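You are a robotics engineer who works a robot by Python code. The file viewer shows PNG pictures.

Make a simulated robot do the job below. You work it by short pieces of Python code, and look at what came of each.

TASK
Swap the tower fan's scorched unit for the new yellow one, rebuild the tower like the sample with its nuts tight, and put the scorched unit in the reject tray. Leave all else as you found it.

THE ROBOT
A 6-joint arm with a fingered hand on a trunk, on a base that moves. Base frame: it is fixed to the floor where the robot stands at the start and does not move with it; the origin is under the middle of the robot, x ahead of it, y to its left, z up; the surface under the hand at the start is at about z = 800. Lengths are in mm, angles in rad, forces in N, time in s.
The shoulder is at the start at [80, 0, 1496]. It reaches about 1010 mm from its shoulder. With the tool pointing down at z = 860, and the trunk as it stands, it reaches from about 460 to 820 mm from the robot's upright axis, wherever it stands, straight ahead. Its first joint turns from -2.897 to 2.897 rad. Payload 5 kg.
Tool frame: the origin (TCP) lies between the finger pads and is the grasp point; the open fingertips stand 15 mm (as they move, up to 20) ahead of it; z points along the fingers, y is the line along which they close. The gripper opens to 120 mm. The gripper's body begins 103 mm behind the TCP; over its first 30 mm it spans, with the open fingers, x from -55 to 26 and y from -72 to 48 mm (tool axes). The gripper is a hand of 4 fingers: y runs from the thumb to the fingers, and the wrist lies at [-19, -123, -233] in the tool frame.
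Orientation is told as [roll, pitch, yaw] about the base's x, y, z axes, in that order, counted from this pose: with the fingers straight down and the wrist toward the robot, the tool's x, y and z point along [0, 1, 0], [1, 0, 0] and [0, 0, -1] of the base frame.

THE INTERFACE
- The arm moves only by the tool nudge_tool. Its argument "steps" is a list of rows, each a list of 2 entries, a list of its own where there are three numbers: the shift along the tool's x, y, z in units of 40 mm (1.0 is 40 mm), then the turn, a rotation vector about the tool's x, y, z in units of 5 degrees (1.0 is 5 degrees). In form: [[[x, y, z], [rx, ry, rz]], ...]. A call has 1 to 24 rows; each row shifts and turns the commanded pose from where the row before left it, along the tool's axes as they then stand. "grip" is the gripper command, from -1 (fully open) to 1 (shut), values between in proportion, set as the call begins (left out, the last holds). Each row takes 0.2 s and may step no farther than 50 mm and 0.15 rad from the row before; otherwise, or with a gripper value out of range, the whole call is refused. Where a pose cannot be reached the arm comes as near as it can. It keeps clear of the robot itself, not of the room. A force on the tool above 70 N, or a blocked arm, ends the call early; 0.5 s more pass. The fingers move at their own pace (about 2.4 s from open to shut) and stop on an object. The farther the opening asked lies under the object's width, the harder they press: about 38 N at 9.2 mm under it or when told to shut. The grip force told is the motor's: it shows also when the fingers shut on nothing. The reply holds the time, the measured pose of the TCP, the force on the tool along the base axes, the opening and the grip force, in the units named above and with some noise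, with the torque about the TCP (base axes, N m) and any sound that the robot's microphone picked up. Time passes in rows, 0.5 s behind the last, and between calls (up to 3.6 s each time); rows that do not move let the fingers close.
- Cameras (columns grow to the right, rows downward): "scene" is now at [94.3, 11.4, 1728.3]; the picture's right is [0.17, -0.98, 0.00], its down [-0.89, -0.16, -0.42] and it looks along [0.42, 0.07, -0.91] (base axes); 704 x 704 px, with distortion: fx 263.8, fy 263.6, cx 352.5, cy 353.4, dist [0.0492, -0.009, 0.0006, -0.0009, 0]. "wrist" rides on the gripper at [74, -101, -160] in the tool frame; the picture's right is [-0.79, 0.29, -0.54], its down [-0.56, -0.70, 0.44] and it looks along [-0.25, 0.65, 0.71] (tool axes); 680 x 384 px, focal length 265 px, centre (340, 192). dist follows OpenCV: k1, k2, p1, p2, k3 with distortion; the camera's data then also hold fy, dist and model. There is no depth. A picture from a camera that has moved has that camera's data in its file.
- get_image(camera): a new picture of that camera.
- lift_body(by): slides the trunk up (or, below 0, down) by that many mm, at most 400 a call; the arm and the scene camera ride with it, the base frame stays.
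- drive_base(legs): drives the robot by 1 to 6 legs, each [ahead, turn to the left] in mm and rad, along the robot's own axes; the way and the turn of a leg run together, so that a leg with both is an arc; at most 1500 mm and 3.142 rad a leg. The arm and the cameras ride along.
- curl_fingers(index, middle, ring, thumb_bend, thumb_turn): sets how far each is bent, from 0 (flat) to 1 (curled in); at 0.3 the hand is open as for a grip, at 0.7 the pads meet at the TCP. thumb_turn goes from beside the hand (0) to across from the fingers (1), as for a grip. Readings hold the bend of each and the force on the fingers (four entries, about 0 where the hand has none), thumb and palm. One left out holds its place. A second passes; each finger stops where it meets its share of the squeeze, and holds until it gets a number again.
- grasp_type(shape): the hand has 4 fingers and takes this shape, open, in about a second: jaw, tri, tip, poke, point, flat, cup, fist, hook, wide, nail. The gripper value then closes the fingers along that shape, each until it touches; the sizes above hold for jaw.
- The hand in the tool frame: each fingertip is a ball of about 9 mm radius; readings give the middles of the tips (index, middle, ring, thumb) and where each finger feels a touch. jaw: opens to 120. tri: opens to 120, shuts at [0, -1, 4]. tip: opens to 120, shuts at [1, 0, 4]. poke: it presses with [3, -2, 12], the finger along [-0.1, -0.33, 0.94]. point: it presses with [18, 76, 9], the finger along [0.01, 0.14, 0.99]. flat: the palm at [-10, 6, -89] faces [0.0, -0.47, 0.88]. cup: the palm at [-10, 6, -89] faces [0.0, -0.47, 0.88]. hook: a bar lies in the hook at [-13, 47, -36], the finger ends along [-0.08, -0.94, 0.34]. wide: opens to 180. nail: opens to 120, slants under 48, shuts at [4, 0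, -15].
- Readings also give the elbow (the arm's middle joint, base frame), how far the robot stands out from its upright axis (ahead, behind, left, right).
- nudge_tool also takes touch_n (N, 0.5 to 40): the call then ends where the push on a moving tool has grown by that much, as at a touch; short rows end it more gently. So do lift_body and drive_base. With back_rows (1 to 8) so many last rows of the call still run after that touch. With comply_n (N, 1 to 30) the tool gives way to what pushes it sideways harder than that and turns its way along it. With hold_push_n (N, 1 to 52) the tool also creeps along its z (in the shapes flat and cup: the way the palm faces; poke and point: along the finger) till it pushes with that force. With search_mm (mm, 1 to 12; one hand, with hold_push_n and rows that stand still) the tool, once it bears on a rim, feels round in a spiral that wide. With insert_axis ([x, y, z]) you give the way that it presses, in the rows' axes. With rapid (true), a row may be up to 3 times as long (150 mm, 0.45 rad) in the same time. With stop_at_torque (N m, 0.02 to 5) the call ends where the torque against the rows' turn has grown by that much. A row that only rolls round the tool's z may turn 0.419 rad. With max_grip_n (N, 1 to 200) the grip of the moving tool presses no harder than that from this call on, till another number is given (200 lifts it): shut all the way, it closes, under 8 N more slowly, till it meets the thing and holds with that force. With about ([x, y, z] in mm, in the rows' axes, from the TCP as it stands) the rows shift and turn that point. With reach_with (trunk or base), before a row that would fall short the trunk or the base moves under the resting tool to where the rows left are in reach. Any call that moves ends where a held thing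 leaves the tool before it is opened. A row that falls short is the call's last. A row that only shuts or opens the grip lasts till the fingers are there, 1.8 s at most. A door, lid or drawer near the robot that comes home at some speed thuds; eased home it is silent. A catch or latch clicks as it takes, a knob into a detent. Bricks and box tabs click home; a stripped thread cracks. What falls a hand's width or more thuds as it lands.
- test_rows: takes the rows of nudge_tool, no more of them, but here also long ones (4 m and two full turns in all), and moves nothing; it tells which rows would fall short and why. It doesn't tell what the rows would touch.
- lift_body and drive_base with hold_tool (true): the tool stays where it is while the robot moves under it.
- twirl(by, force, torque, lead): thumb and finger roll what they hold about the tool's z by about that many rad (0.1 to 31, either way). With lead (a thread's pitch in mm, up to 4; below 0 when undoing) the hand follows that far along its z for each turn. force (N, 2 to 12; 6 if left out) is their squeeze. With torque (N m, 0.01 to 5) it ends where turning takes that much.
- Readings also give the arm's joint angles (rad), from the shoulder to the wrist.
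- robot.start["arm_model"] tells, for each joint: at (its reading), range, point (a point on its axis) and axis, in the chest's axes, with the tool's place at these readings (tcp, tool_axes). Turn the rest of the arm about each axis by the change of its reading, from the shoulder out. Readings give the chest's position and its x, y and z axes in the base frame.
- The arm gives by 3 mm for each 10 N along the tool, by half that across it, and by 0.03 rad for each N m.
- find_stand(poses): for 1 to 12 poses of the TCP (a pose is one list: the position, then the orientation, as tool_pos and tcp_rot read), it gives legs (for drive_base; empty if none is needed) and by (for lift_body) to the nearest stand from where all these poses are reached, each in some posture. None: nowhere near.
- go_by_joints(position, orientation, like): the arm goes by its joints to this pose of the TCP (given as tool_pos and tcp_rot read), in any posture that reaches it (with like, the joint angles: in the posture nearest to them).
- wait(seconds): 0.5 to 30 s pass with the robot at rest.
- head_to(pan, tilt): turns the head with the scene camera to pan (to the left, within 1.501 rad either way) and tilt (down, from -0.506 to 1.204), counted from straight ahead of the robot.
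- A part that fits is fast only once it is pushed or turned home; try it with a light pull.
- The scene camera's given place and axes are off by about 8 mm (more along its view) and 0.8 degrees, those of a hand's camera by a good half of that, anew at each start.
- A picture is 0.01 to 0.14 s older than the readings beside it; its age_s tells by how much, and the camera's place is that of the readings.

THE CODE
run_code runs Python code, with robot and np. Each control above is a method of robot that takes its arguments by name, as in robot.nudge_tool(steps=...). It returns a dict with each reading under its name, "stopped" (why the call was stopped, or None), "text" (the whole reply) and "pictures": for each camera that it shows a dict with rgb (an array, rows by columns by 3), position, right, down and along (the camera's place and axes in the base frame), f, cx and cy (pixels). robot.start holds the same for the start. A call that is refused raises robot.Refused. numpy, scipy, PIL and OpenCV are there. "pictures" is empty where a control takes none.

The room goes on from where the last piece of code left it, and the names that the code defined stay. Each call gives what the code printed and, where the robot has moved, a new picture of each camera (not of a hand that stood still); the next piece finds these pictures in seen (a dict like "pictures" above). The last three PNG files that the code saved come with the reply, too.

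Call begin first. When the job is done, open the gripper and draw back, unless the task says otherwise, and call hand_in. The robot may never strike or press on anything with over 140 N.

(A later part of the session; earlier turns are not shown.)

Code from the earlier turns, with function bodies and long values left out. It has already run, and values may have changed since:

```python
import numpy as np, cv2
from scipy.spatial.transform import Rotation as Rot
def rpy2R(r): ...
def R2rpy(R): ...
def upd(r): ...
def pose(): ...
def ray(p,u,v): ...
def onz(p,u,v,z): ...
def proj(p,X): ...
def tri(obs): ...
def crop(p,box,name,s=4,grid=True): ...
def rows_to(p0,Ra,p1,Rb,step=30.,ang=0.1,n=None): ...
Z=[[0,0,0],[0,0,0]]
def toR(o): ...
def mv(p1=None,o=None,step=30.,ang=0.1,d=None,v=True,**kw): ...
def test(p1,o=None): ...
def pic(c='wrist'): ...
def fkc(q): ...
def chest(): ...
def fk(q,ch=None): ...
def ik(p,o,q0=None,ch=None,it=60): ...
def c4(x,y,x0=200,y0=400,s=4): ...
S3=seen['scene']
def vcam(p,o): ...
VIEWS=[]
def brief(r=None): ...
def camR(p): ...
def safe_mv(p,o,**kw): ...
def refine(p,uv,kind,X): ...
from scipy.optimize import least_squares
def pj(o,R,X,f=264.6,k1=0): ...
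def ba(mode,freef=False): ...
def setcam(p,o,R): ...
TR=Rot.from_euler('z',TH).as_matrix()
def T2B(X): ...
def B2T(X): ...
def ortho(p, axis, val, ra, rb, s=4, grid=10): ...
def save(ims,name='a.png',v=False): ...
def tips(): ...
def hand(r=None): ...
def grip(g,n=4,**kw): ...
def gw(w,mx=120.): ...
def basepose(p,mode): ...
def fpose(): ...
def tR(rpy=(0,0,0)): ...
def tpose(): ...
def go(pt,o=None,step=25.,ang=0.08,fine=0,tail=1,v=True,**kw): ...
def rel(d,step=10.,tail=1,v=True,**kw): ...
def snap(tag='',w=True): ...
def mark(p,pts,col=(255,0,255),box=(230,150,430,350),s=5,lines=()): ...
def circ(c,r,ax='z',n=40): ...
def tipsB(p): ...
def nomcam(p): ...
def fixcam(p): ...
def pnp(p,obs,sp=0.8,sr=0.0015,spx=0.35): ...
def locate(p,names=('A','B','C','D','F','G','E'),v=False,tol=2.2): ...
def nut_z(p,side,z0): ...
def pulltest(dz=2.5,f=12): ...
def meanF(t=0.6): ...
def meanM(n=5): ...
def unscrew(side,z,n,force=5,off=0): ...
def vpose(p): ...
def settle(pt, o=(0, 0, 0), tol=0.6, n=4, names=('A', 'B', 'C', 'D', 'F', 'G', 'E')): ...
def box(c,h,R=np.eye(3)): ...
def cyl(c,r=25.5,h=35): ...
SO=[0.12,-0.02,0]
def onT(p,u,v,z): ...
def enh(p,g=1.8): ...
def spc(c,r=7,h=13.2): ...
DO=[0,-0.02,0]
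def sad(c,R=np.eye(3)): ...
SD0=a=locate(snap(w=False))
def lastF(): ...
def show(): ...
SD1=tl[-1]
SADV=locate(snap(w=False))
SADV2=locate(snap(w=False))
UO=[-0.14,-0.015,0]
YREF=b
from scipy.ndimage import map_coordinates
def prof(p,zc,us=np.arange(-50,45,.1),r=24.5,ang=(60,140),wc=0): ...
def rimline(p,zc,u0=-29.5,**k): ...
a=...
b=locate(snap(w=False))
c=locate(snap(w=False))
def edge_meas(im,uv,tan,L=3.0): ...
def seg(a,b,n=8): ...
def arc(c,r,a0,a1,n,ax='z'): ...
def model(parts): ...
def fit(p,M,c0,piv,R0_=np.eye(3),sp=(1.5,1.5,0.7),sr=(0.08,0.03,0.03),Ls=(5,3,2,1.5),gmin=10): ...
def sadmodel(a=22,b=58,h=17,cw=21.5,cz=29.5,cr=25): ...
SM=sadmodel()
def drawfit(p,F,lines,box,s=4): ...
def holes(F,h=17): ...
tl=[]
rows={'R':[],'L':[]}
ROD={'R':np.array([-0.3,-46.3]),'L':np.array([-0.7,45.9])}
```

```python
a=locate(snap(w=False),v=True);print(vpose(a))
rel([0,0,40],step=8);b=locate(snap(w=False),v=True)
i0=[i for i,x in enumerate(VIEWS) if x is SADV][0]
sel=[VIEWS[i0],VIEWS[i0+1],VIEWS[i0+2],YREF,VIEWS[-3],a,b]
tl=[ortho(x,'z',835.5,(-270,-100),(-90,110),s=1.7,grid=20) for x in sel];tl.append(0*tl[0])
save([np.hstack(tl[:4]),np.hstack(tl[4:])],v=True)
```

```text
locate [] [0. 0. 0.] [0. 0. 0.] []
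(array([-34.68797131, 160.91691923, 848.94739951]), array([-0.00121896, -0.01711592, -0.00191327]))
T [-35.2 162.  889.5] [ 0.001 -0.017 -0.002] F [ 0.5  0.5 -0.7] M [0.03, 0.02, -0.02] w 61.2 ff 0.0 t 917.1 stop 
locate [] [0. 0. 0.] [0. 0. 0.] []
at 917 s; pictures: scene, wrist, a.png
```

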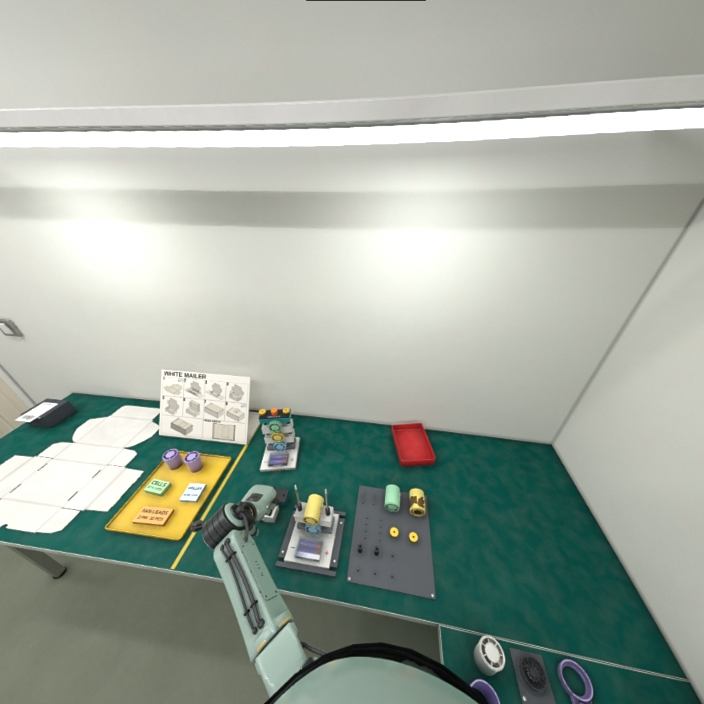

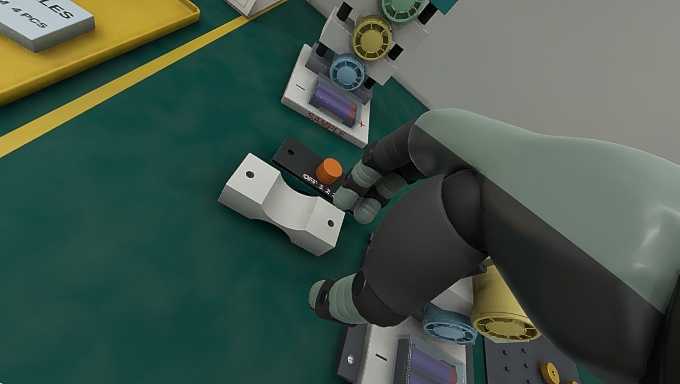

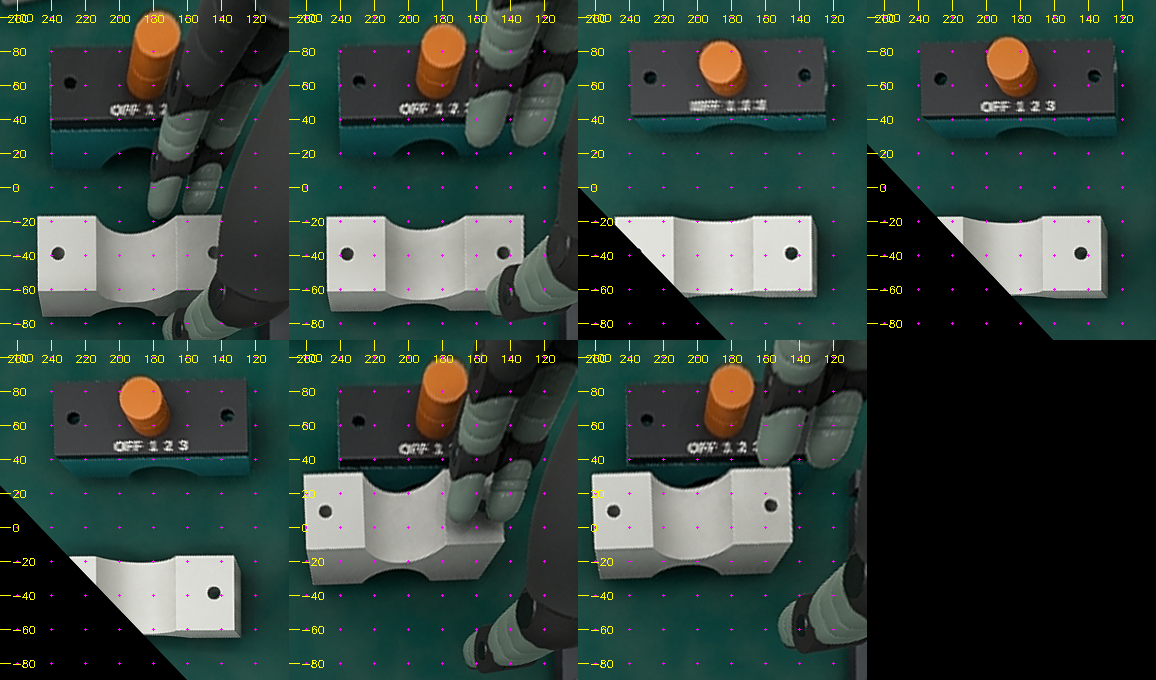

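```python
go([0,230,900],DO,step=20,fine=1);a=locate(snap(),v=True)
for x in (b,a):
    F=fit(x,SM,np.array([11.5,203,818.3]),[0,0,0],Rot.from_euler('z',0.04).as_matrix(),sp=(4,4,.3),sr=(1e-4,1e-4,.1));print(F['c'].round(2),F['rv'].round(3),F['rms'].round(2),F['n'])
save([ortho(a,'z',z_,(-290,-110),(-40,110),s=3.3,grid=10) for z_ in (835.5,831)],'a.png')
sc=pic('scene');save([crop(x,(215,400,450,610),'t.jpg',3) for x in (S3,sc)],'b.png')
```

```text
T [ -1.2 230.3 898.9] [-0.002 -0.024  0.008] F [-0.1  0.7 -0.4] M [0.01, -0.02, 0.02] w 61.2 ff 0.1 t 919.1 stop 
locate [] [0. 0. 0.] [0. 0. 0.] []
[ 10.7  203.48 818.26] [-0.    -0.     0.022] 0.26 79
[ 10.13 202.65 818.22] [ 0.    -0.     0.028] 0.23 74
at 920 s; pictures: scene, wrist, a.png, b.png
```

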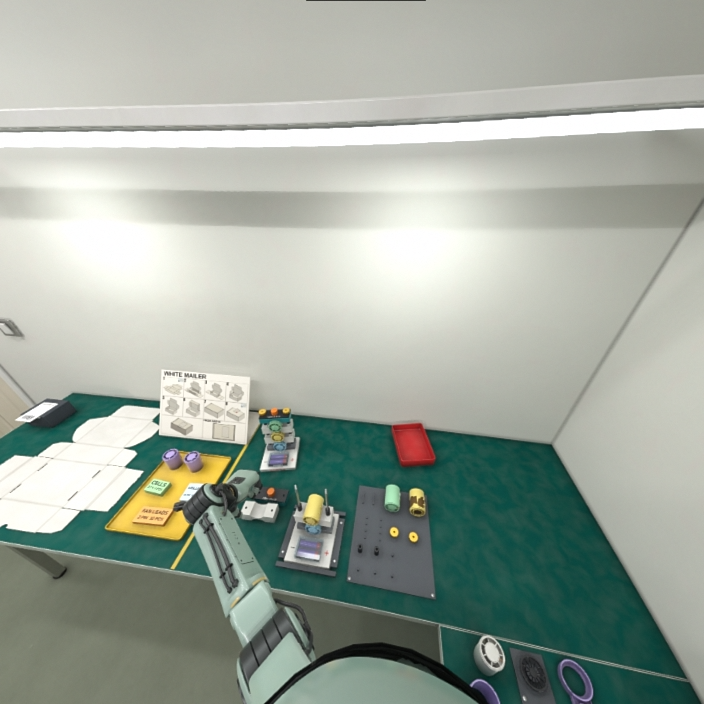

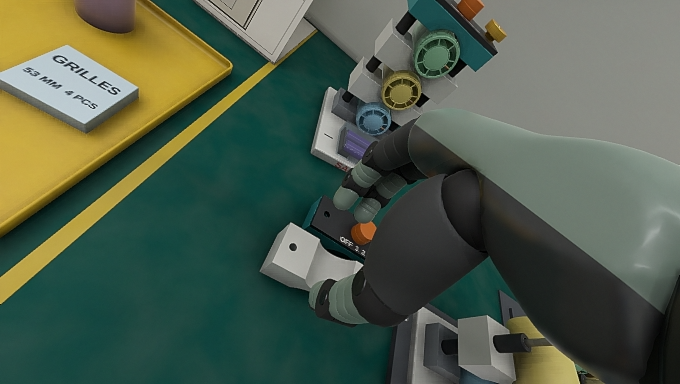

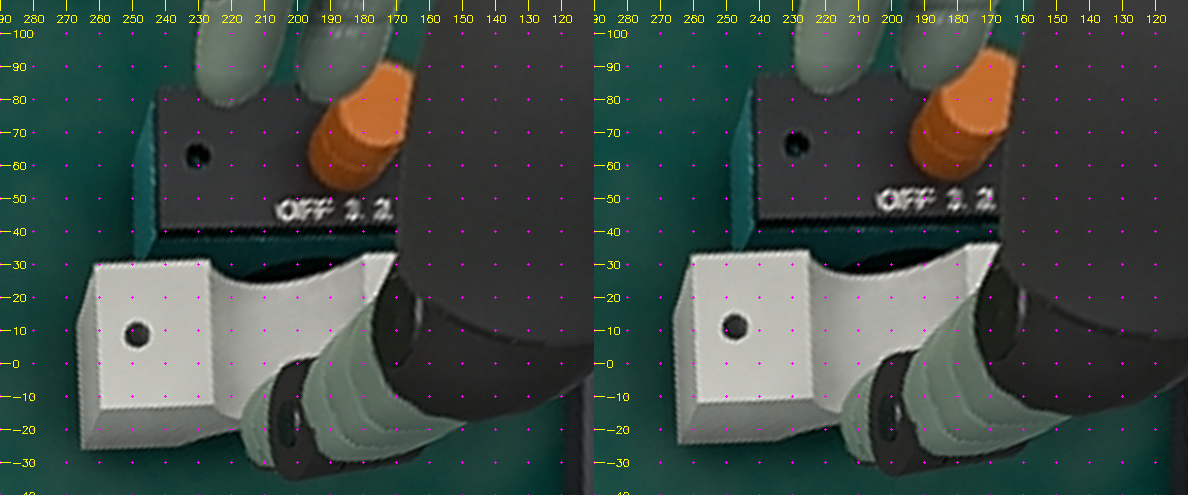

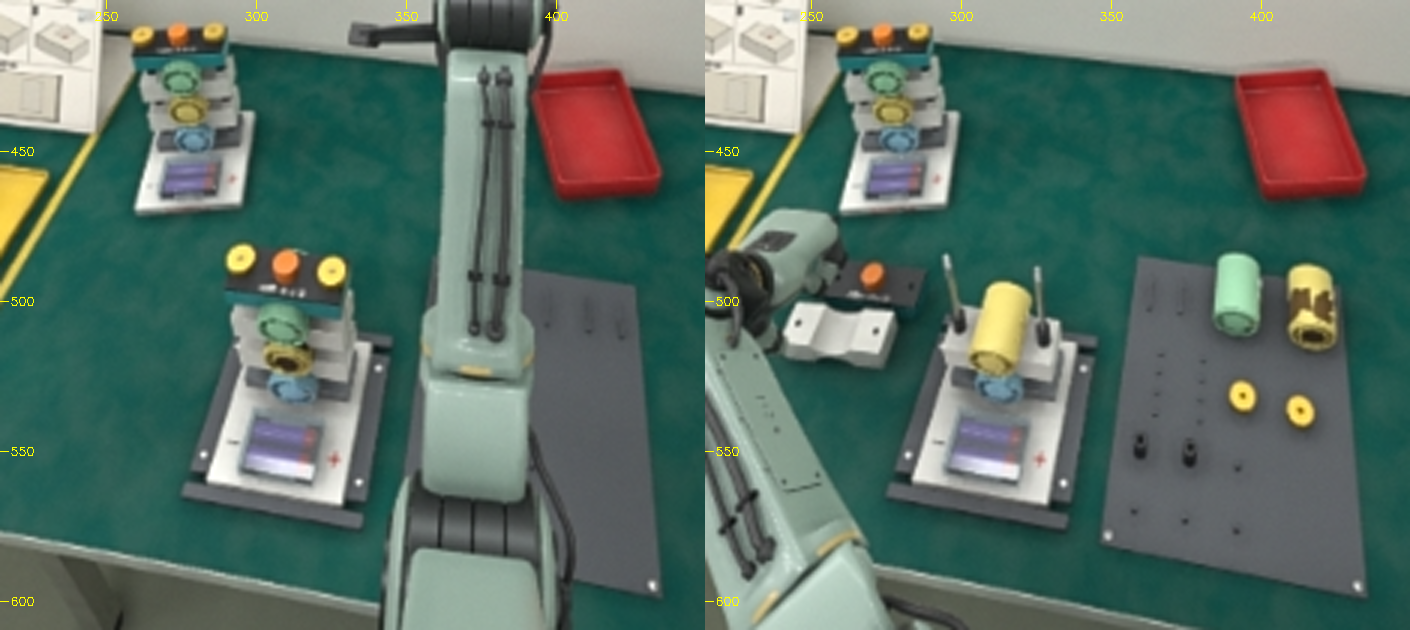

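```python
rel([0,15,20],v=False)
upd(robot.grasp_type(shape='tip'));grip(gw(58),5)
go([9.5,253,870],[0,-0.02,0.025],step=15,fine=1)
a=locate(snap(w=False));F=fit(a,SM,np.array([10.4,203,818.3]),[0,0,0],Rot.from_euler('z',0.025).as_matrix(),sp=(4,4,.3),sr=(1e-4,1e-4,.1));print(F['c'].round(2),F['rv'].round(3),F['rms'].round(2),F['n'],vpose(a))
assert np.linalg.norm(F['c'][:2]-[10.4,203])<2 and F['rms']<0.5
go([9.5,253,831],[0,-0.02,0.025],step=4,touch_n=2.5,fine=1)
b=locate(snap(w=False));print(vpose(b))
save([mark(x,tipsB(x),lines=sad(F['c'],F['R']),box=(270,170,400,320),s=4) for x in (a,b)])
```

```text
T [ 11.8 255.1 871.4] [ 0.006 -0.026  0.024] F [-0.1  0.6  0.4] M [0.01, 0.01, -0.01] w 57.6 ff 0.1 t 925.6 stop 
[ 11.16 202.95 818.35] [0.    0.    0.035] 0.27 58 (array([ 11.5491901 , 254.5085288 , 871.15592913]), array([ 0.00483992, -0.02575963,  0.0235211 ]))
T [  9.1 252.2 831.1] [-0.004 -0.023  0.025] F [-1.   0.2  1.1] M [0.0, 0.02, 0.01] w 57.6 ff 0.0 t 929.4 stop 
(array([  9.17496241, 251.95702823, 830.86107866]), array([-0.00411529, -0.02271808,  0.0244593 ]))
at 929 s; pictures: scene, wrist, a.png
```

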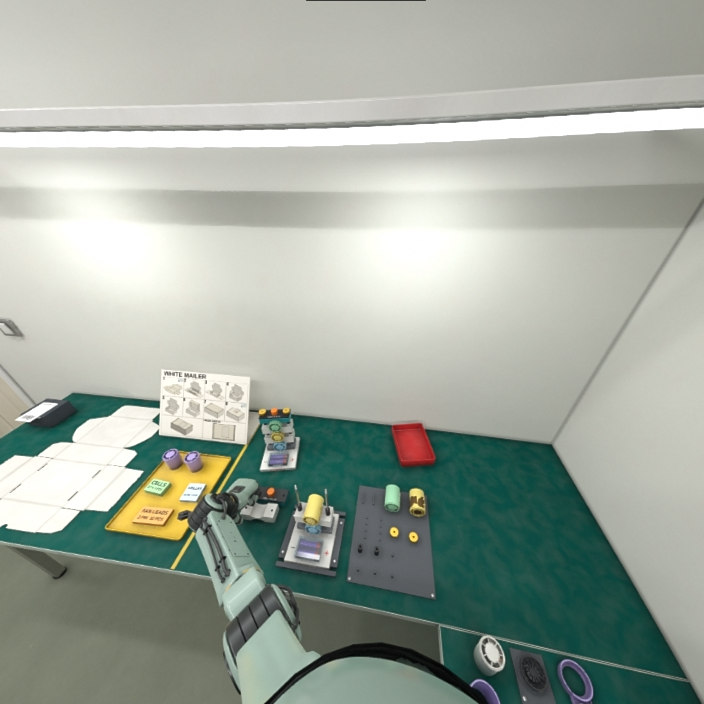

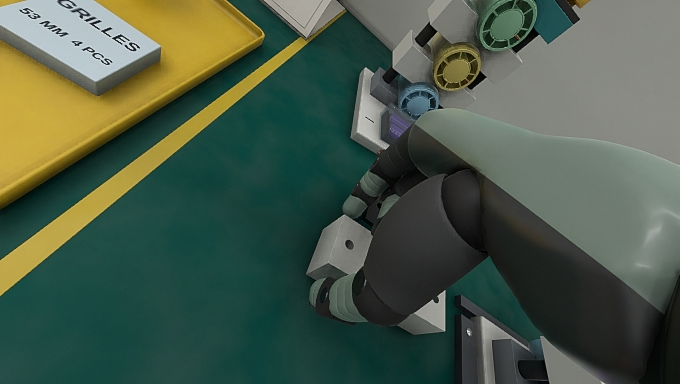

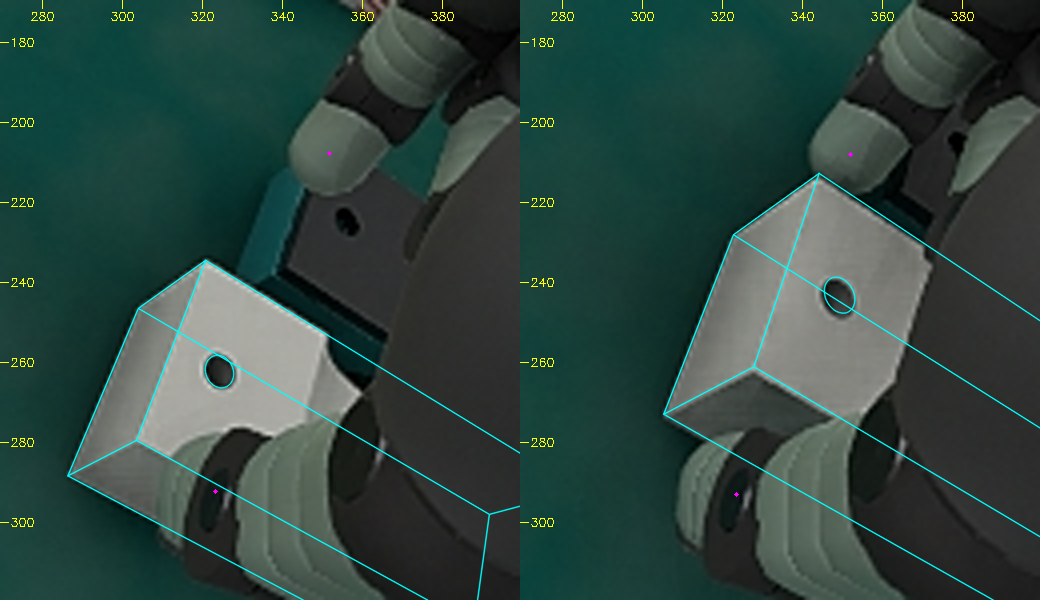

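```python
grip(1,7,max_grip_n=7);show()
go([-45,247,831.3],[0,-0.02,0.0],step=4,touch_n=6)
grip(gw(62),4,max_grip_n=200);rel([0,0,45],step=8)
upd(robot.grasp_type(shape='tri'));grip(gw(62),4)
go([-42,166,875],DO,step=15,fine=1)
a=locate(snap(),v=True);F=fit(a,SM,np.array([-44,197,818.3]),[0,0,0],sp=(4,4,.3),sr=(1e-4,1e-4,.1),Ls=(8,5,3,2,1.5));print(F['c'].round(2),F['rv'].round(3),F['rms'].round(2),F['n'],vpose(a))
save(drawfit(a,F,sad(F['c'],F['R']),np.array([180,150,380,320]),4))
```

```text
T [  9.1 252.3 831.1] [-0.004 -0.023  0.025] F [-0.1 -0.1  0.1] M [0.01, -0.01, -0.02] w 40.6 ff 7.3 t 931.8 stop 
T [-45.9 247.2 831. ] [-0.002 -0.025 -0.001] F [ 0.1 -0.2  0.2] M [0.0, -0.02, 0.02] w 40.2 ff 7.2 t 935.0 stop 
T [-46.5 246.8 874.7] [-0.003 -0.024 -0.001] F [-0.3 -0.8  0.2] M [-0.02, 0.02, -0.01] w 61.4 ff 0.0 t 938.6 stop 
T [-42.4 166.  874.9] [-0.003 -0.017  0.   ] F [-0.7 -0.8 -0.2] M [-0.01, -0.01, 0.01] w 61.5 ff 0.0 t 944.0 stop 
locate [] [0. 0. 0.] [0. 0. 0.] []
[-45.13 197.32 818.17] [-0.    -0.     0.004] 0.21 79 (array([-43.83933134, 165.13913941, 874.94846639]), array([-0.00407283, -0.01685311, -0.00030882]))
at 945 s; pictures: scene, wrist, a.png
```

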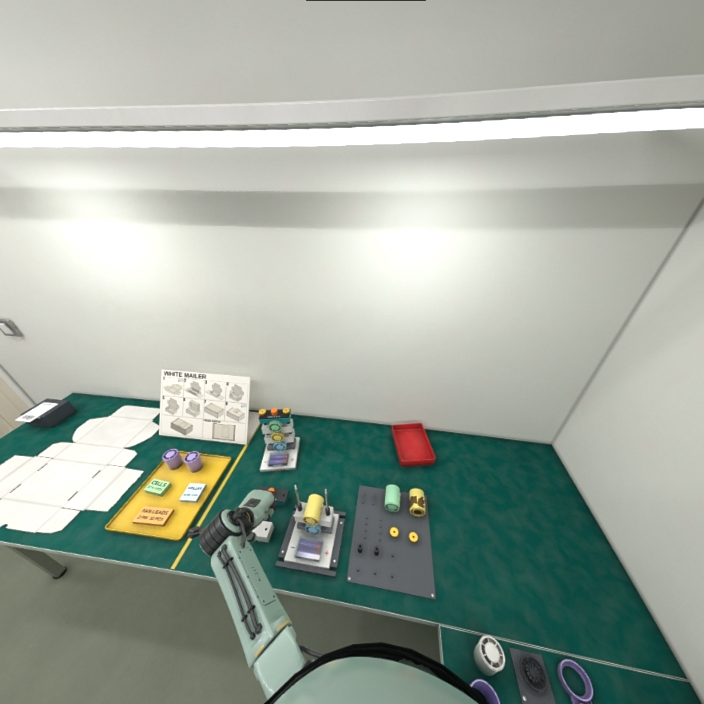

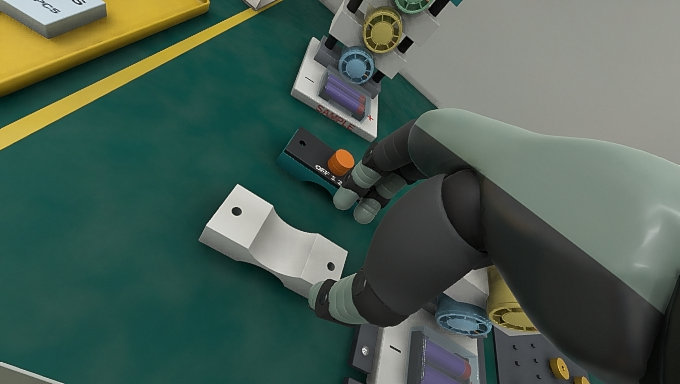

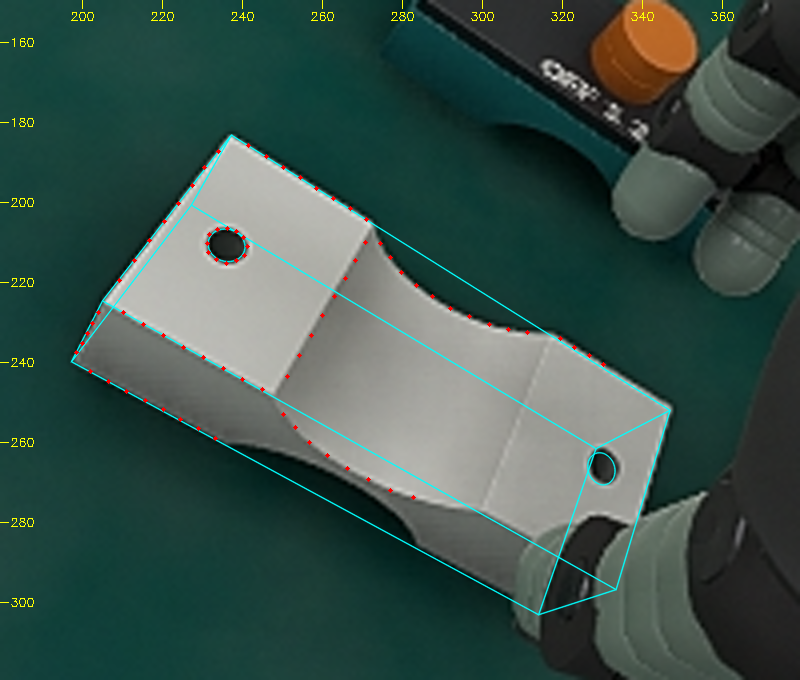

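```python
SB=a
go([-41.5,167.8,826.5],DO,step=5,touch_n=3,fine=1)
a=locate(snap(w=False));print(vpose(a))
def sadmodel(a=22,b=58,h=17,cw=21.5,cz=29.5,cr=25,hr=3.6,right=False):
    P=[seg([a,b,h],[a,cw,h]),seg([a,b,h],[-a,b,h]),seg([-a,b,h],[-a,cw,h]),seg([a,cw,h],[-a,cw,h]),seg([-a,b,-h],[-a,cw,-h]),seg([-a,b,-h],[-a,b,h],5),
      seg([a,-cw,h],[a,-42,h],4),arc([a,0,cz],cr,220,320,10,'u'),arc([-a,0,cz],cr,240,320,8,'u'),arc([0,46,h],hr,0,330,12)]
    if right: P+=[arc([0,-46,h],hr,0,330,12),seg([a,-b,h],[0,-b,h],4),seg([a,-42,h],[a,-b,h],4)]
    return model(P)
dims=np.array([22,58,17,21.5,29.5,25,3.6])
sets=[(SADV,[-38.9,190.1,818.3],False),(SADV2,[-38.9,190.1,818.3],True),(SB,[-45.1,197.3,818.3],True),(a,[-45.1,197.3,818.3],False)]
xs=np.array([[*c,0] for _,c,_ in sets],float)
def prj(x,X,p): return pj(p['position'],camR(p),T2B(X@Rot.from_euler('z',x[3]).as_matrix().T+x[:3]))
for L in (3,2,1.5):
    ms=[]
    for (p,c,rt),x in zip(sets,xs):
        X,D=sadmodel(*dims,right=rt);uv=prj(x,X,p);q,n,g=edge_meas(cv2.GaussianBlur(p['rgb'].astype(np.float32),(0,0),0.6),uv,prj(x,X+.1*D,p)-uv,L);ms.append((q,n,g>10))
    def res(v):
        r=[]
        for (p,c,rt),x,(q,n,ok) in zip(sets,v[7:].reshape(-1,4),ms):
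            r+=list((((prj(x,sadmodel(*v[:7],right=rt)[0],p)-q)*n).sum(1)[ok])/.3)+[(x[2]-818.3)/.7]
        return np.array(r)
    s=least_squares(res,np.r_[dims,xs.ravel()],loss='cauchy');dims=s.x[:7];xs=s.x[7:].reshape(-1,4)
print(dims.round(2),xs.round(3),np.median(np.abs(s.fun))*.3)
SM=sadmodel(*dims)
for (p,c,rt),x in zip(sets,xs):
    F=fit(p,SM,x[:3],[0,-31,4],Rot.from_euler('z',x[3]).as_matrix());print('free',F['c'].round(2),F['rv'].round(3),F['rms'].round(2))
for x in (SD0,SD1):
    F=fit(x,SM,vpose(x)[0]+[-1.8,31.8,-7.8],[0,-31,4]);print(F['c'].round(1),F['rv'].round(3),F['rms'].round(2),F['n'],holes(F))
```

```text
T [-42.8 168.3 828.3] [ 0.006 -0.022 -0.003] F [ 0.   0.1 -0.1] M [0.0, -0.02, -0.02] w 61.5 ff 0.0 t 947.7 stop 
(array([-42.86630196, 168.18949448, 827.74489252]), array([ 0.0066969 , -0.02211812, -0.00145421]))
[22.04 58.04 16.69 23.61 29.73 26.97  3.77] [[-38.519 190.138 818.679   0.005]
 [-38.639 190.084 818.511   0.006]
 [-44.98  197.232 819.11    0.013]
 [-45.737 197.934 818.942   0.013]] 0.09688456981353286
free [-38.53 190.13 818.7 ] [-0.    -0.001  0.005] 0.08
free [-38.61 190.04 818.44] [-0.004  0.     0.005] 0.09
free [-44.92 197.19 819.04] [-0.004 -0.001  0.012] 0.09
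free [-45.73 197.97 818.93] [0.002 0.    0.014] 0.09
[ -0.5   0.1 939.5] [ 0.005 -0.008 -0.006] 0.11 73 [array([ -0.07,  46.17, 922.76]), array([ -0.59, -45.83, 922.28])]
[  -0.4    0.3 1060.2] [-0.026 -0.002 -0.006] 0.1 78 [array([  -0.06,   45.81, 1041.97]), array([  -0.66,  -46.16, 1044.36])]
at 948 s; pictures: scene, wrist
```

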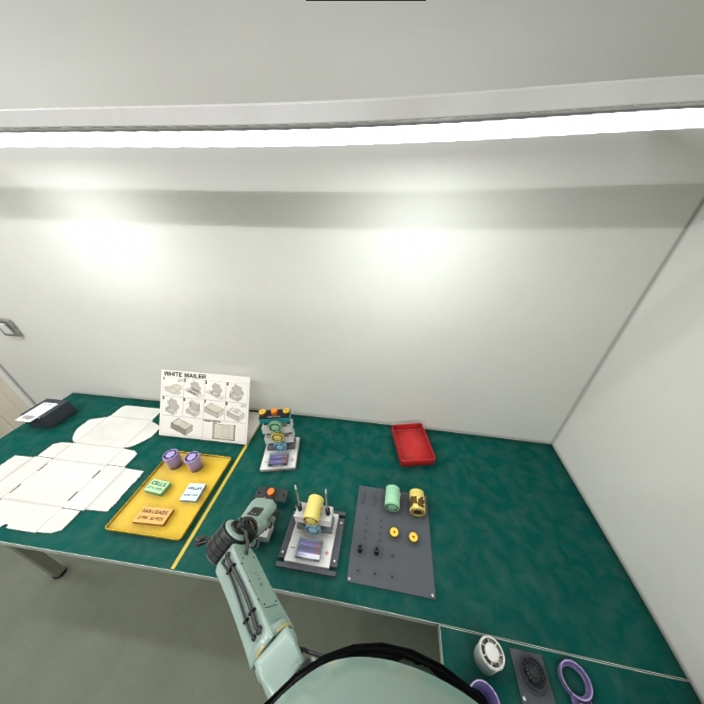

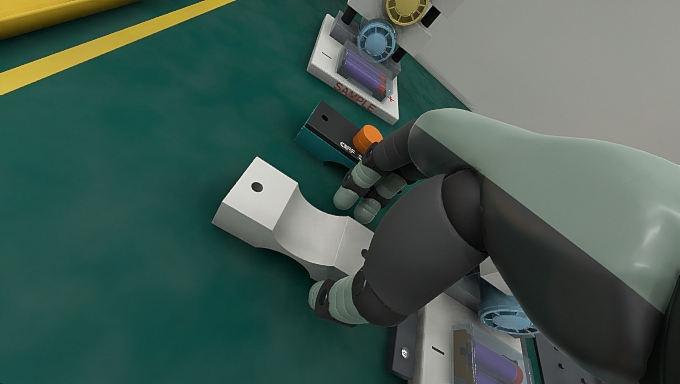

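```python
rel([-0.5,-1.5,-1.3],v=False)
grip(1,8,max_grip_n=11);show();hand();b=locate(snap(w=False))
F=fit(b,SM,xs[3,:3],[0,-31,4],sp=(3,3,.7));print(F['c'].round(2),F['rv'].round(3),F['rms'].round(2),vpose(b))
def inhand(F,p):
    t,o=vpose(p);R=rpy2R(o);return R.T@(F['c']-t),R.T@F['R']
IH=inhand(F,b)
def track(M,piv,sp=(1.5,1.5,1.0),names=('A','B','C','D','F','G','E')):
    global IH
    p=locate(snap(w=False),names);t,o=vpose(p);R=rpy2R(o)
    F=fit(p,M,t+R@IH[0],piv,R@IH[1],sp=sp)
    if F['rms']<0.3: IH=inhand(F,p)
    return p,F
def correct(p,F,ct,Rt=np.eye(3),gain=1.0,rot=True,step=5):
    t,o=vpose(p);Ra=rpy2R(o);dR=Rot.from_rotvec(Rot.from_matrix(Rt@F['R'].T).as_rotvec()*gain*rot).as_matrix()
    c1=F['c']+gain*(np.array(ct)-F['c']);t1=c1+dR@(t-F['c'])
    return upd(robot.nudge_tool(steps=rows_to(T2B(t),TR@Ra,T2B(t1),TR@dR@Ra,step,0.03)+[Z]))
rel([0,0,10],step=3,v=False)
go([-42,166,1072],DO,step=25,v=False)
go([2.5,-31,1072],DO,step=20)
RT=Rot.from_euler('z',0.003).as_matrix()
for k in range(4):
    p,F=track(SM,[0,-31,4]);print(F['c'].round(2),F['rv'].round(3),F['rms'].round(2),F['n'],holes(F,16.7))
    if k<3: correct(p,F,[-0.45,-0.15,1051],RT,gain=1 if k==0 else 0.8)
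save(drawfit(p,F,sad(F['c'],F['R']),np.array([190,140,390,320]),4))
```

```text
T [-43.6 166.7 826.6] [ 0.007 -0.023 -0.001] F [ 0.2 -0.   0.1] M [0.02, 0.01, 0.0] w 38.7 ff 10.9 t 950.9 stop 
tri w 38.7 ff 10.9 bend [0.58, 0.58, 1.0, 0.56, 1.0] tips [[11.0, 26.9, 5.0], [-10.6, 26.9, 4.0], [-32.5, -5.1, -76.5], [0.0, -30.9, 3.3]] forces [4.9, 5.2, 0.0, 0.0, 10.0, 0.1]
[-45.77 197.83 819.17] [-0.002  0.008  0.015] 0.1 (array([-43.25389631, 166.35573536, 826.68381076]), array([ 0.00669017, -0.02208134, -0.00097138]))
T [   2.3  -30.9 1069.7] [-0.001 -0.017  0.   ] F [-0.2 -0.2 -0.9] M [-0.03, 0.01, 0.0] w 38.6 ff 10.9 t 957.5 stop 
[  -0.16   -1.13 1060.18] [-0.044  0.014  0.017] 0.09 78 [array([  -1.16,   44.09, 1041.5 ]), array([   0.4 ,  -47.81, 1045.5 ])]
[  -0.14    0.16 1052.01] [ 0.003 -0.001  0.01 ] 0.1 78 [array([  -0.57,   46.21, 1035.47]), array([   0.34,  -45.78, 1035.16])]
[   0.25   -0.47 1050.66] [ 0.002 -0.001 -0.   ] 0.1 78 [array([   0.28,   45.57, 1034.07]), array([   0.27,  -46.43, 1033.84])]
[   0.1     0.46 1051.17] [ 0.004 -0.001  0.001] 0.09 78 [array([   0.08,   46.53, 1034.65]), array([   0.15,  -45.47, 1034.29])]
at 960 s; pictures: scene, wrist, a.png
```

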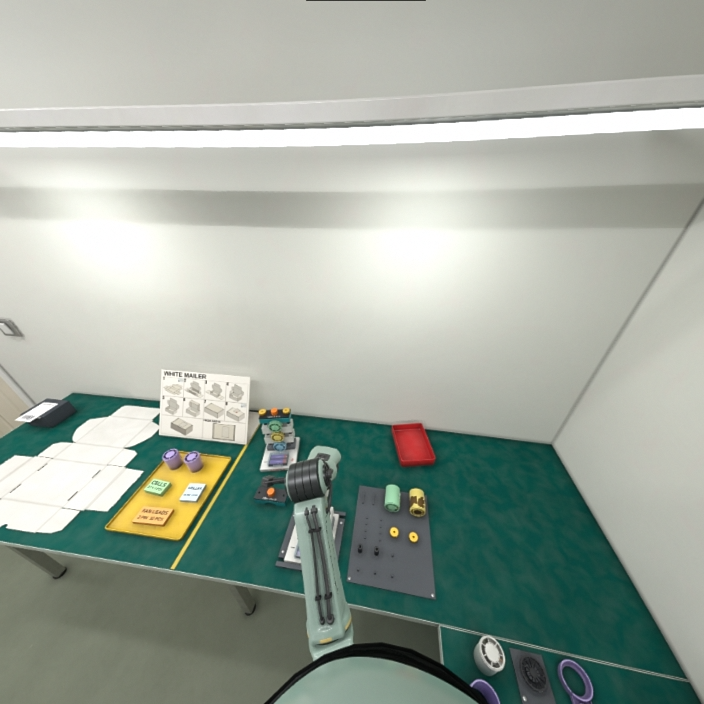

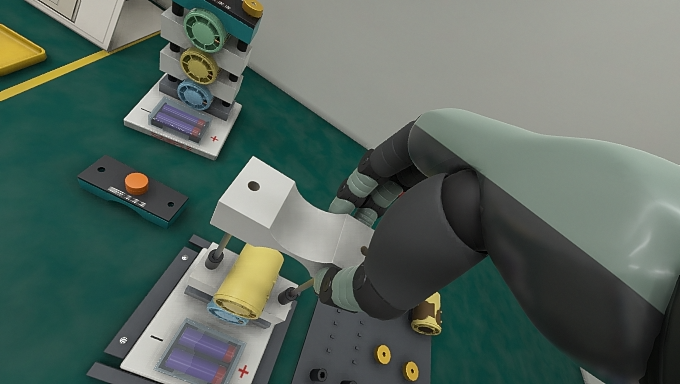

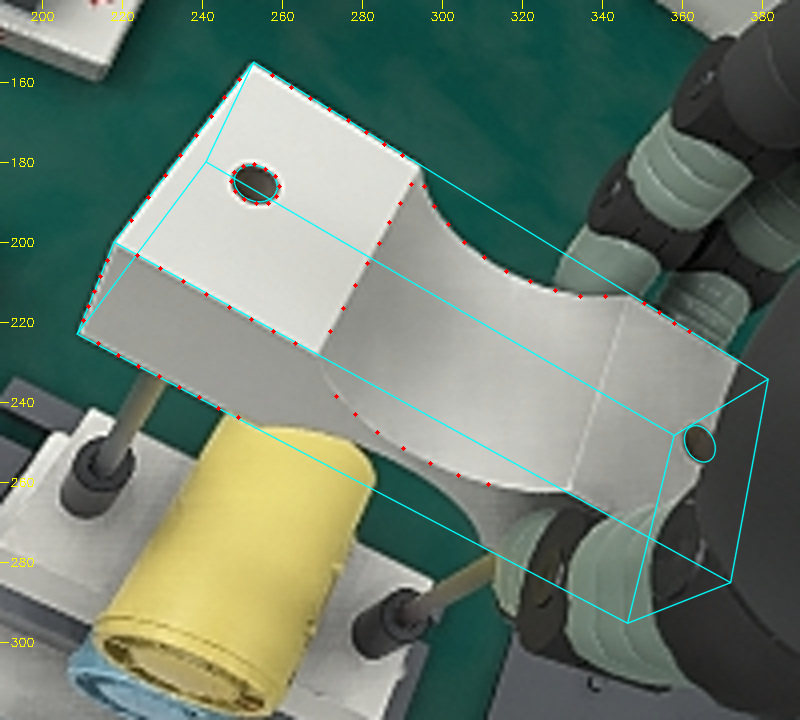

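```python
rel([-0.45,-0.5,-3],step=1,v=False)
p,F=track(SM,[0,-31,4]);print(F['c'].round(2),F['rv'].round(3),F['rms'].round(2),holes(F,16.7))
e=np.array([-0.45,-0.1])-F['c'][:2]
r=rel([*(e*0.7*(np.abs(e)>0.4)),-1],step=1,v=False)
r=rel([0,0,-12],step=0.8,touch_n=1.5,tail=0);print(meanF())
p,F=track(SM,[0,-31,4]);print(F['c'].round(2),F['rv'].round(3),F['rms'].round(2),holes(F,16.7))
save(drawfit(p,F,sad(F['c'],F['R']),np.array([190,140,390,320]),4))
```

```text
[  -0.16    0.77 1049.03] [ 0.006 -0.017 -0.011] 0.1 [array([   0.63,   46.88, 1032.64]), array([  -0.38,  -45.12, 1032.03])]
T [   1.3  -30.6 1043.9] [ 0.047 -0.034 -0.018] F [-0.3 -0.9 -0.7] M [-0.02, -0.01, 0.03] w 38.7 ff 11.0 t 965.1 stop 
[ 0.0035299  0.2906674 -0.53     ]
[  -0.2    -0.16 1036.26] [ 0.01  -0.021 -0.007] 0.09 [array([   0.44,   46.01, 1020.05]), array([  -0.15,  -45.99, 1019.08])]
at 966 s; pictures: scene, wrist, a.png
```

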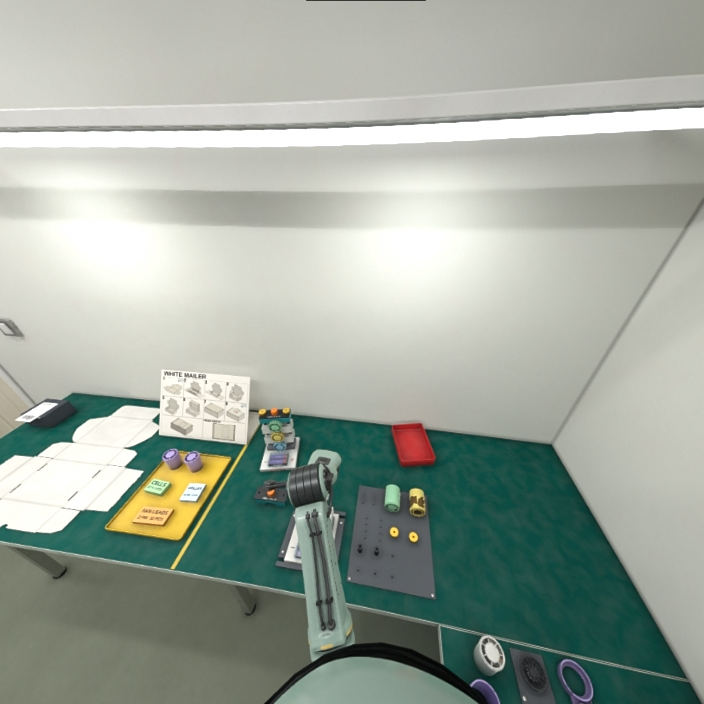

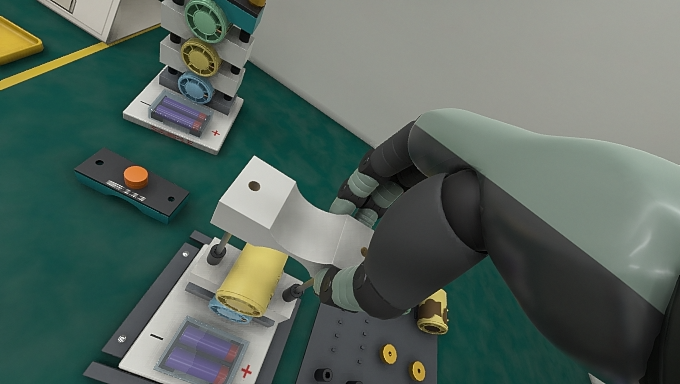

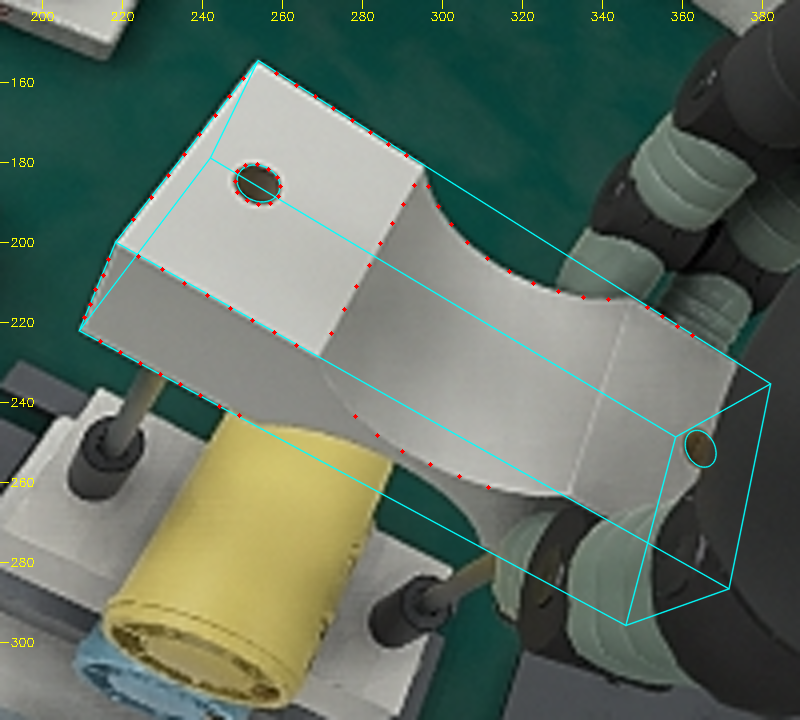

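```python
for k in range(12):
    f=lastF();d=np.clip(np.where(np.abs(f[:2])>0.7,f[:2]*0.6,0),-1,1)
    rem=F['c'][2]-939.5
    if rem<5: break
    r=rel([d[0],d[1],-min(14,rem-3)],step=2,tail=3,touch_n=3)
    p,F=track(SM,[0,-31,4]);print('   ',F['c'].round(2),F['rv'].round(3),F['rms'].round(2))
    if r['stopped']: break
save(drawfit(p,F,sad(F['c'],F['R']),np.array([190,140,390,320]),4))
```

```text
T [   1.1  -30.7 1029.9] [ 0.046 -0.032 -0.019] F [ 0.2  0.2 -0.6] M [-0.04, 0.01, 0.02] w 38.7 ff 11.1 t 967.9 stop 
    [  -0.31   -0.02 1022.54] [ 0.01  -0.019 -0.006] 0.1
T [   0.9  -32.2 1016. ] [ 0.036 -0.033 -0.019] F [ 0.6  0.  -0.6] M [0.01, 0.02, 0.03] w 38.6 ff 11.1 t 970.1 stop 
    [  -0.41   -1.12 1008.52] [-0.004 -0.016 -0.001] 0.12
T [   1.2  -31.7 1002.8] [ 0.037 -0.035 -0.018] F [ 0.1  0.6 -1. ] M [0.0, 0.02, 0.01] w 38.5 ff 10.7 t 972.3 stop 
    [ -0.54  -1.27 994.26] [-0.004 -0.014 -0.001] 0.11
T [  0.2 -31.4 988.7] [ 0.037 -0.034 -0.017] F [ 1.9 -0.   0.2] M [0.01, 0.02, 0.0] w 38.5 ff 10.5 t 974.7 stop 
    [ -0.55  -1.2  980.26] [-0.012 -0.009 -0.   ] 0.11
T [  1.9 -32.2 974. ] [ 0.038 -0.034 -0.019] F [-0.   0.6 -0.5] M [-0.03, 0.02, 0.0] w 37.8 ff 10.7 t 977.1 stop 
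    [  0.04  -1.24 965.04] [-0.015 -0.01   0.007] 0.11
T [  0.7 -32.6 959.3] [ 0.038 -0.032 -0.018] F [-0.3  1.3 -0.3] M [0.0, -0.01, 0.0] w 38.1 ff 11.1 t 979.4 stop 
    [  0.49  -1.26 951.43] [-0.002 -0.007 -0.012] 0.11
T [  1.4 -31.2 951.5] [ 0.037 -0.034 -0.019] F [ 0.1 -1.  -0.2] M [-0.03, -0.01, 0.01] w 38.1 ff 11.0 t 981.1 stop 
    [  0.26  -0.04 942.63] [-0.018 -0.009 -0.012] 0.12
at 981 s; pictures: scene, wrist, a.png
```

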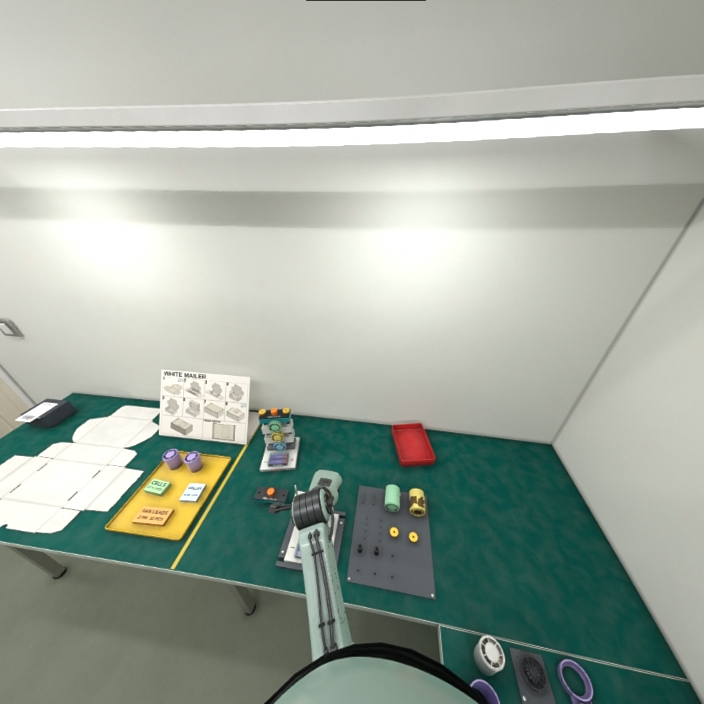

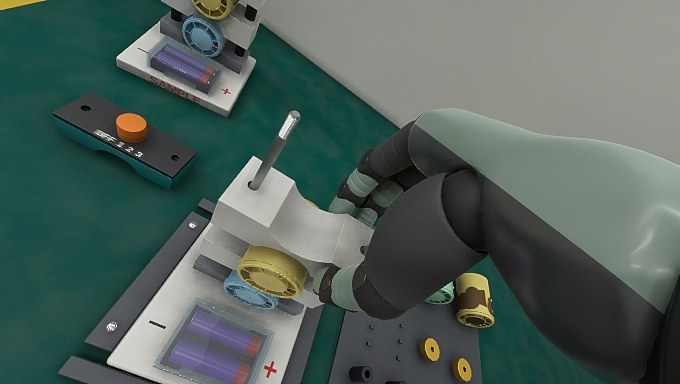

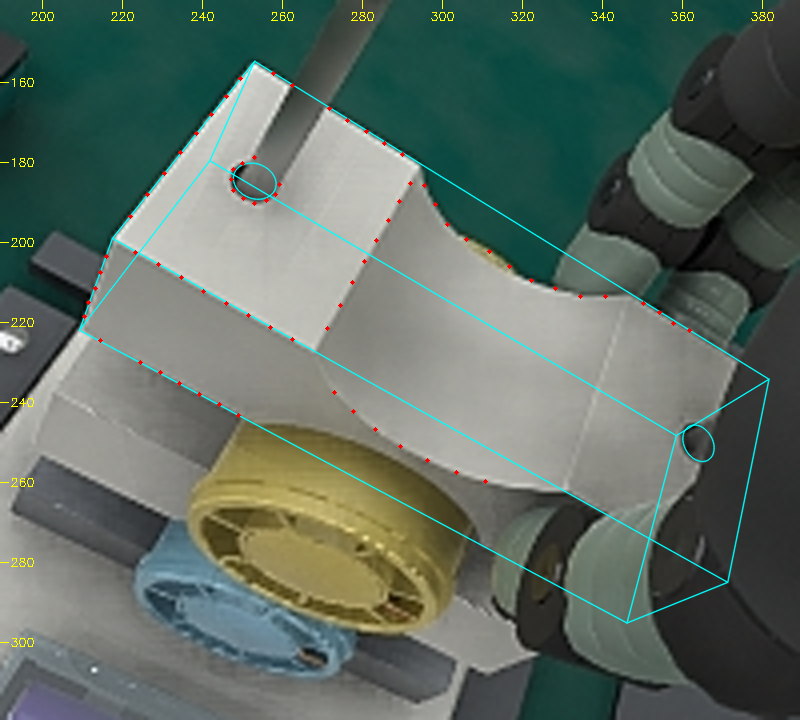

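```python
r=rel([0,0,-6],step=0.8,touch_n=2,tail=0);print(meanF())
p,F=track(SM,[0,-31,4]);print('   ',F['c'].round(2),F['rv'].round(3),F['rms'].round(2))
assert F['c'][2]<941
grip(gw(62),5);p=locate(snap(w=False));F=fit(p,SM,[-.4,0,939.5],[0,0,0]);print('   ',F['c'].round(2),F['rv'].round(3),F['rms'].round(2),rimline(p,909.5,ang=(70,130)),rimline(SD0,909.5,ang=(70,130)))
rel([0,0,60],step=5,touch_n=3);rel([0,0,70],step=10,v=False)
p=locate(snap(w=False));F=fit(p,SM,[-.4,0,939.5],[0,0,0]);print('   ',F['c'].round(2),F['rv'].round(3),F['rms'].round(2))
save(drawfit(p,F,sad(F['c'],F['R']),np.array([180,190,350,340]),5))
```

```text
T [  0.3 -30.7 947.6] [ 0.038 -0.032 -0.018] F [-0.4  0.4  0. ] M [-0.01, 0.02, -0.01] w 38.8 ff 11.2 t 982.9 stop stopped in row 6: the force on the tool changed by
[ 0.06785882 -0.27639678  0.64      ]
    [ -0.54  -0.27 940.1 ] [-0.    -0.005  0.001] 0.11
    [  0.07  -0.11 939.65] [-0.002 -0.001  0.002] 0.12 (np.float64(-30.8), np.float64(-20.1)) (np.float64(-30.6), np.float64(-14.2))
T [   1.9  -32.1 1008.1] [ 0.039 -0.033 -0.02 ] F [-0.  -0.1 -0.4] M [0.0, 0.02, -0.01] w 61.5 ff 0.0 t 988.5 stop 
    [ -0.24   0.23 939.86] [0.021 0.001 0.007] 0.13
at 990 s; pictures: scene, wrist, a.png
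```

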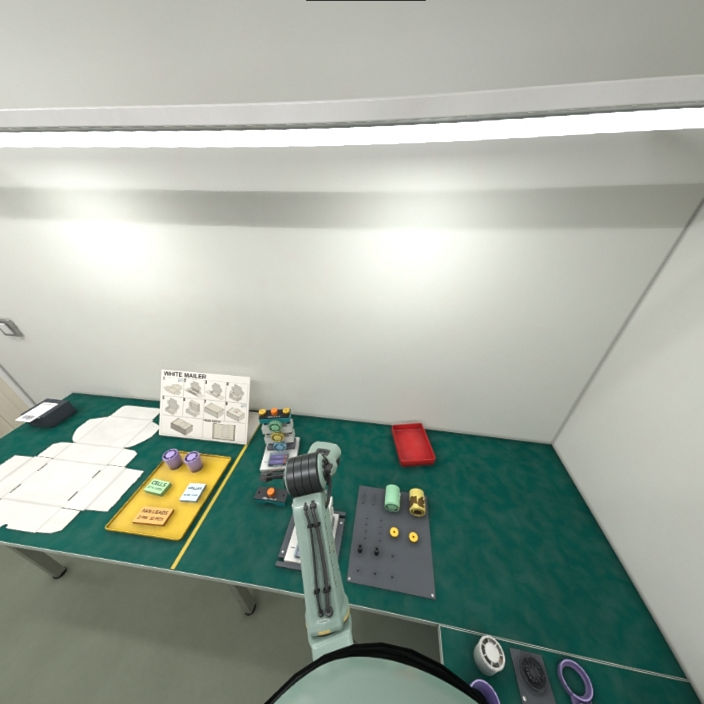

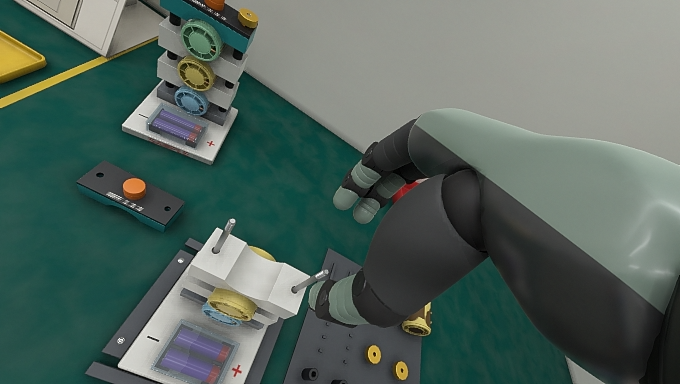

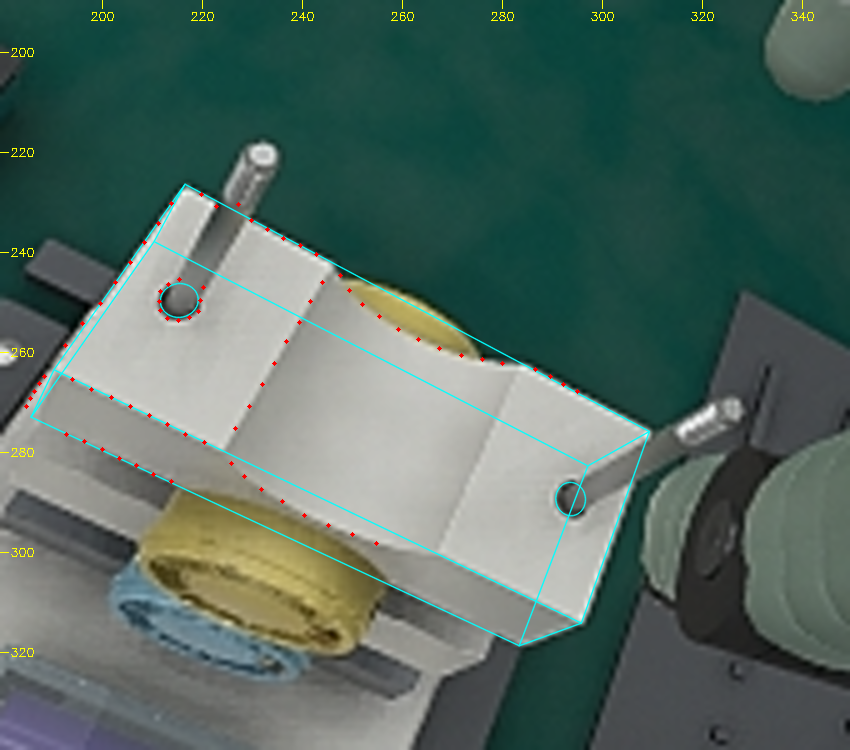

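```python
go([-30,-160,1078],SO,step=25,v=False)
upd(robot.grasp_type(shape='tip'));grip(gw(34),5,max_grip_n=200)
go([-44.8,-155,872],SO,step=25,fine=1)
a=locate(snap(),tol=4,v=True);print(vpose(a))
save([mark(enh(a),[],lines=spc([-45.3,-154.6,818.2])+spc([-44.7,-205.6,818.2]),box=(280,210,400,320),s=7)],'a.png')
```

```text
T [ -43.6 -155.7  872.8] [ 0.122 -0.019  0.002] F [-1.2 -0.2 -0.1] M [0.02, 0.0, -0.01] w 33.5 ff 0.0 t 998.9 stop 
locate ['A', 'B', 'F', 'E'] [ 0.07 -0.05 -1.03] [-0.4  0.4  1. ] [[0.0, -0.2], [0.0, 0.4], [-1.1, 0.5], [0.5, -0.5]]
(array([ -43.44276908, -155.82100875,  871.7672616 ]), array([ 0.12373678, -0.01954708,  0.00280932]))
at 999 s; pictures: scene, wrist, a.png
```

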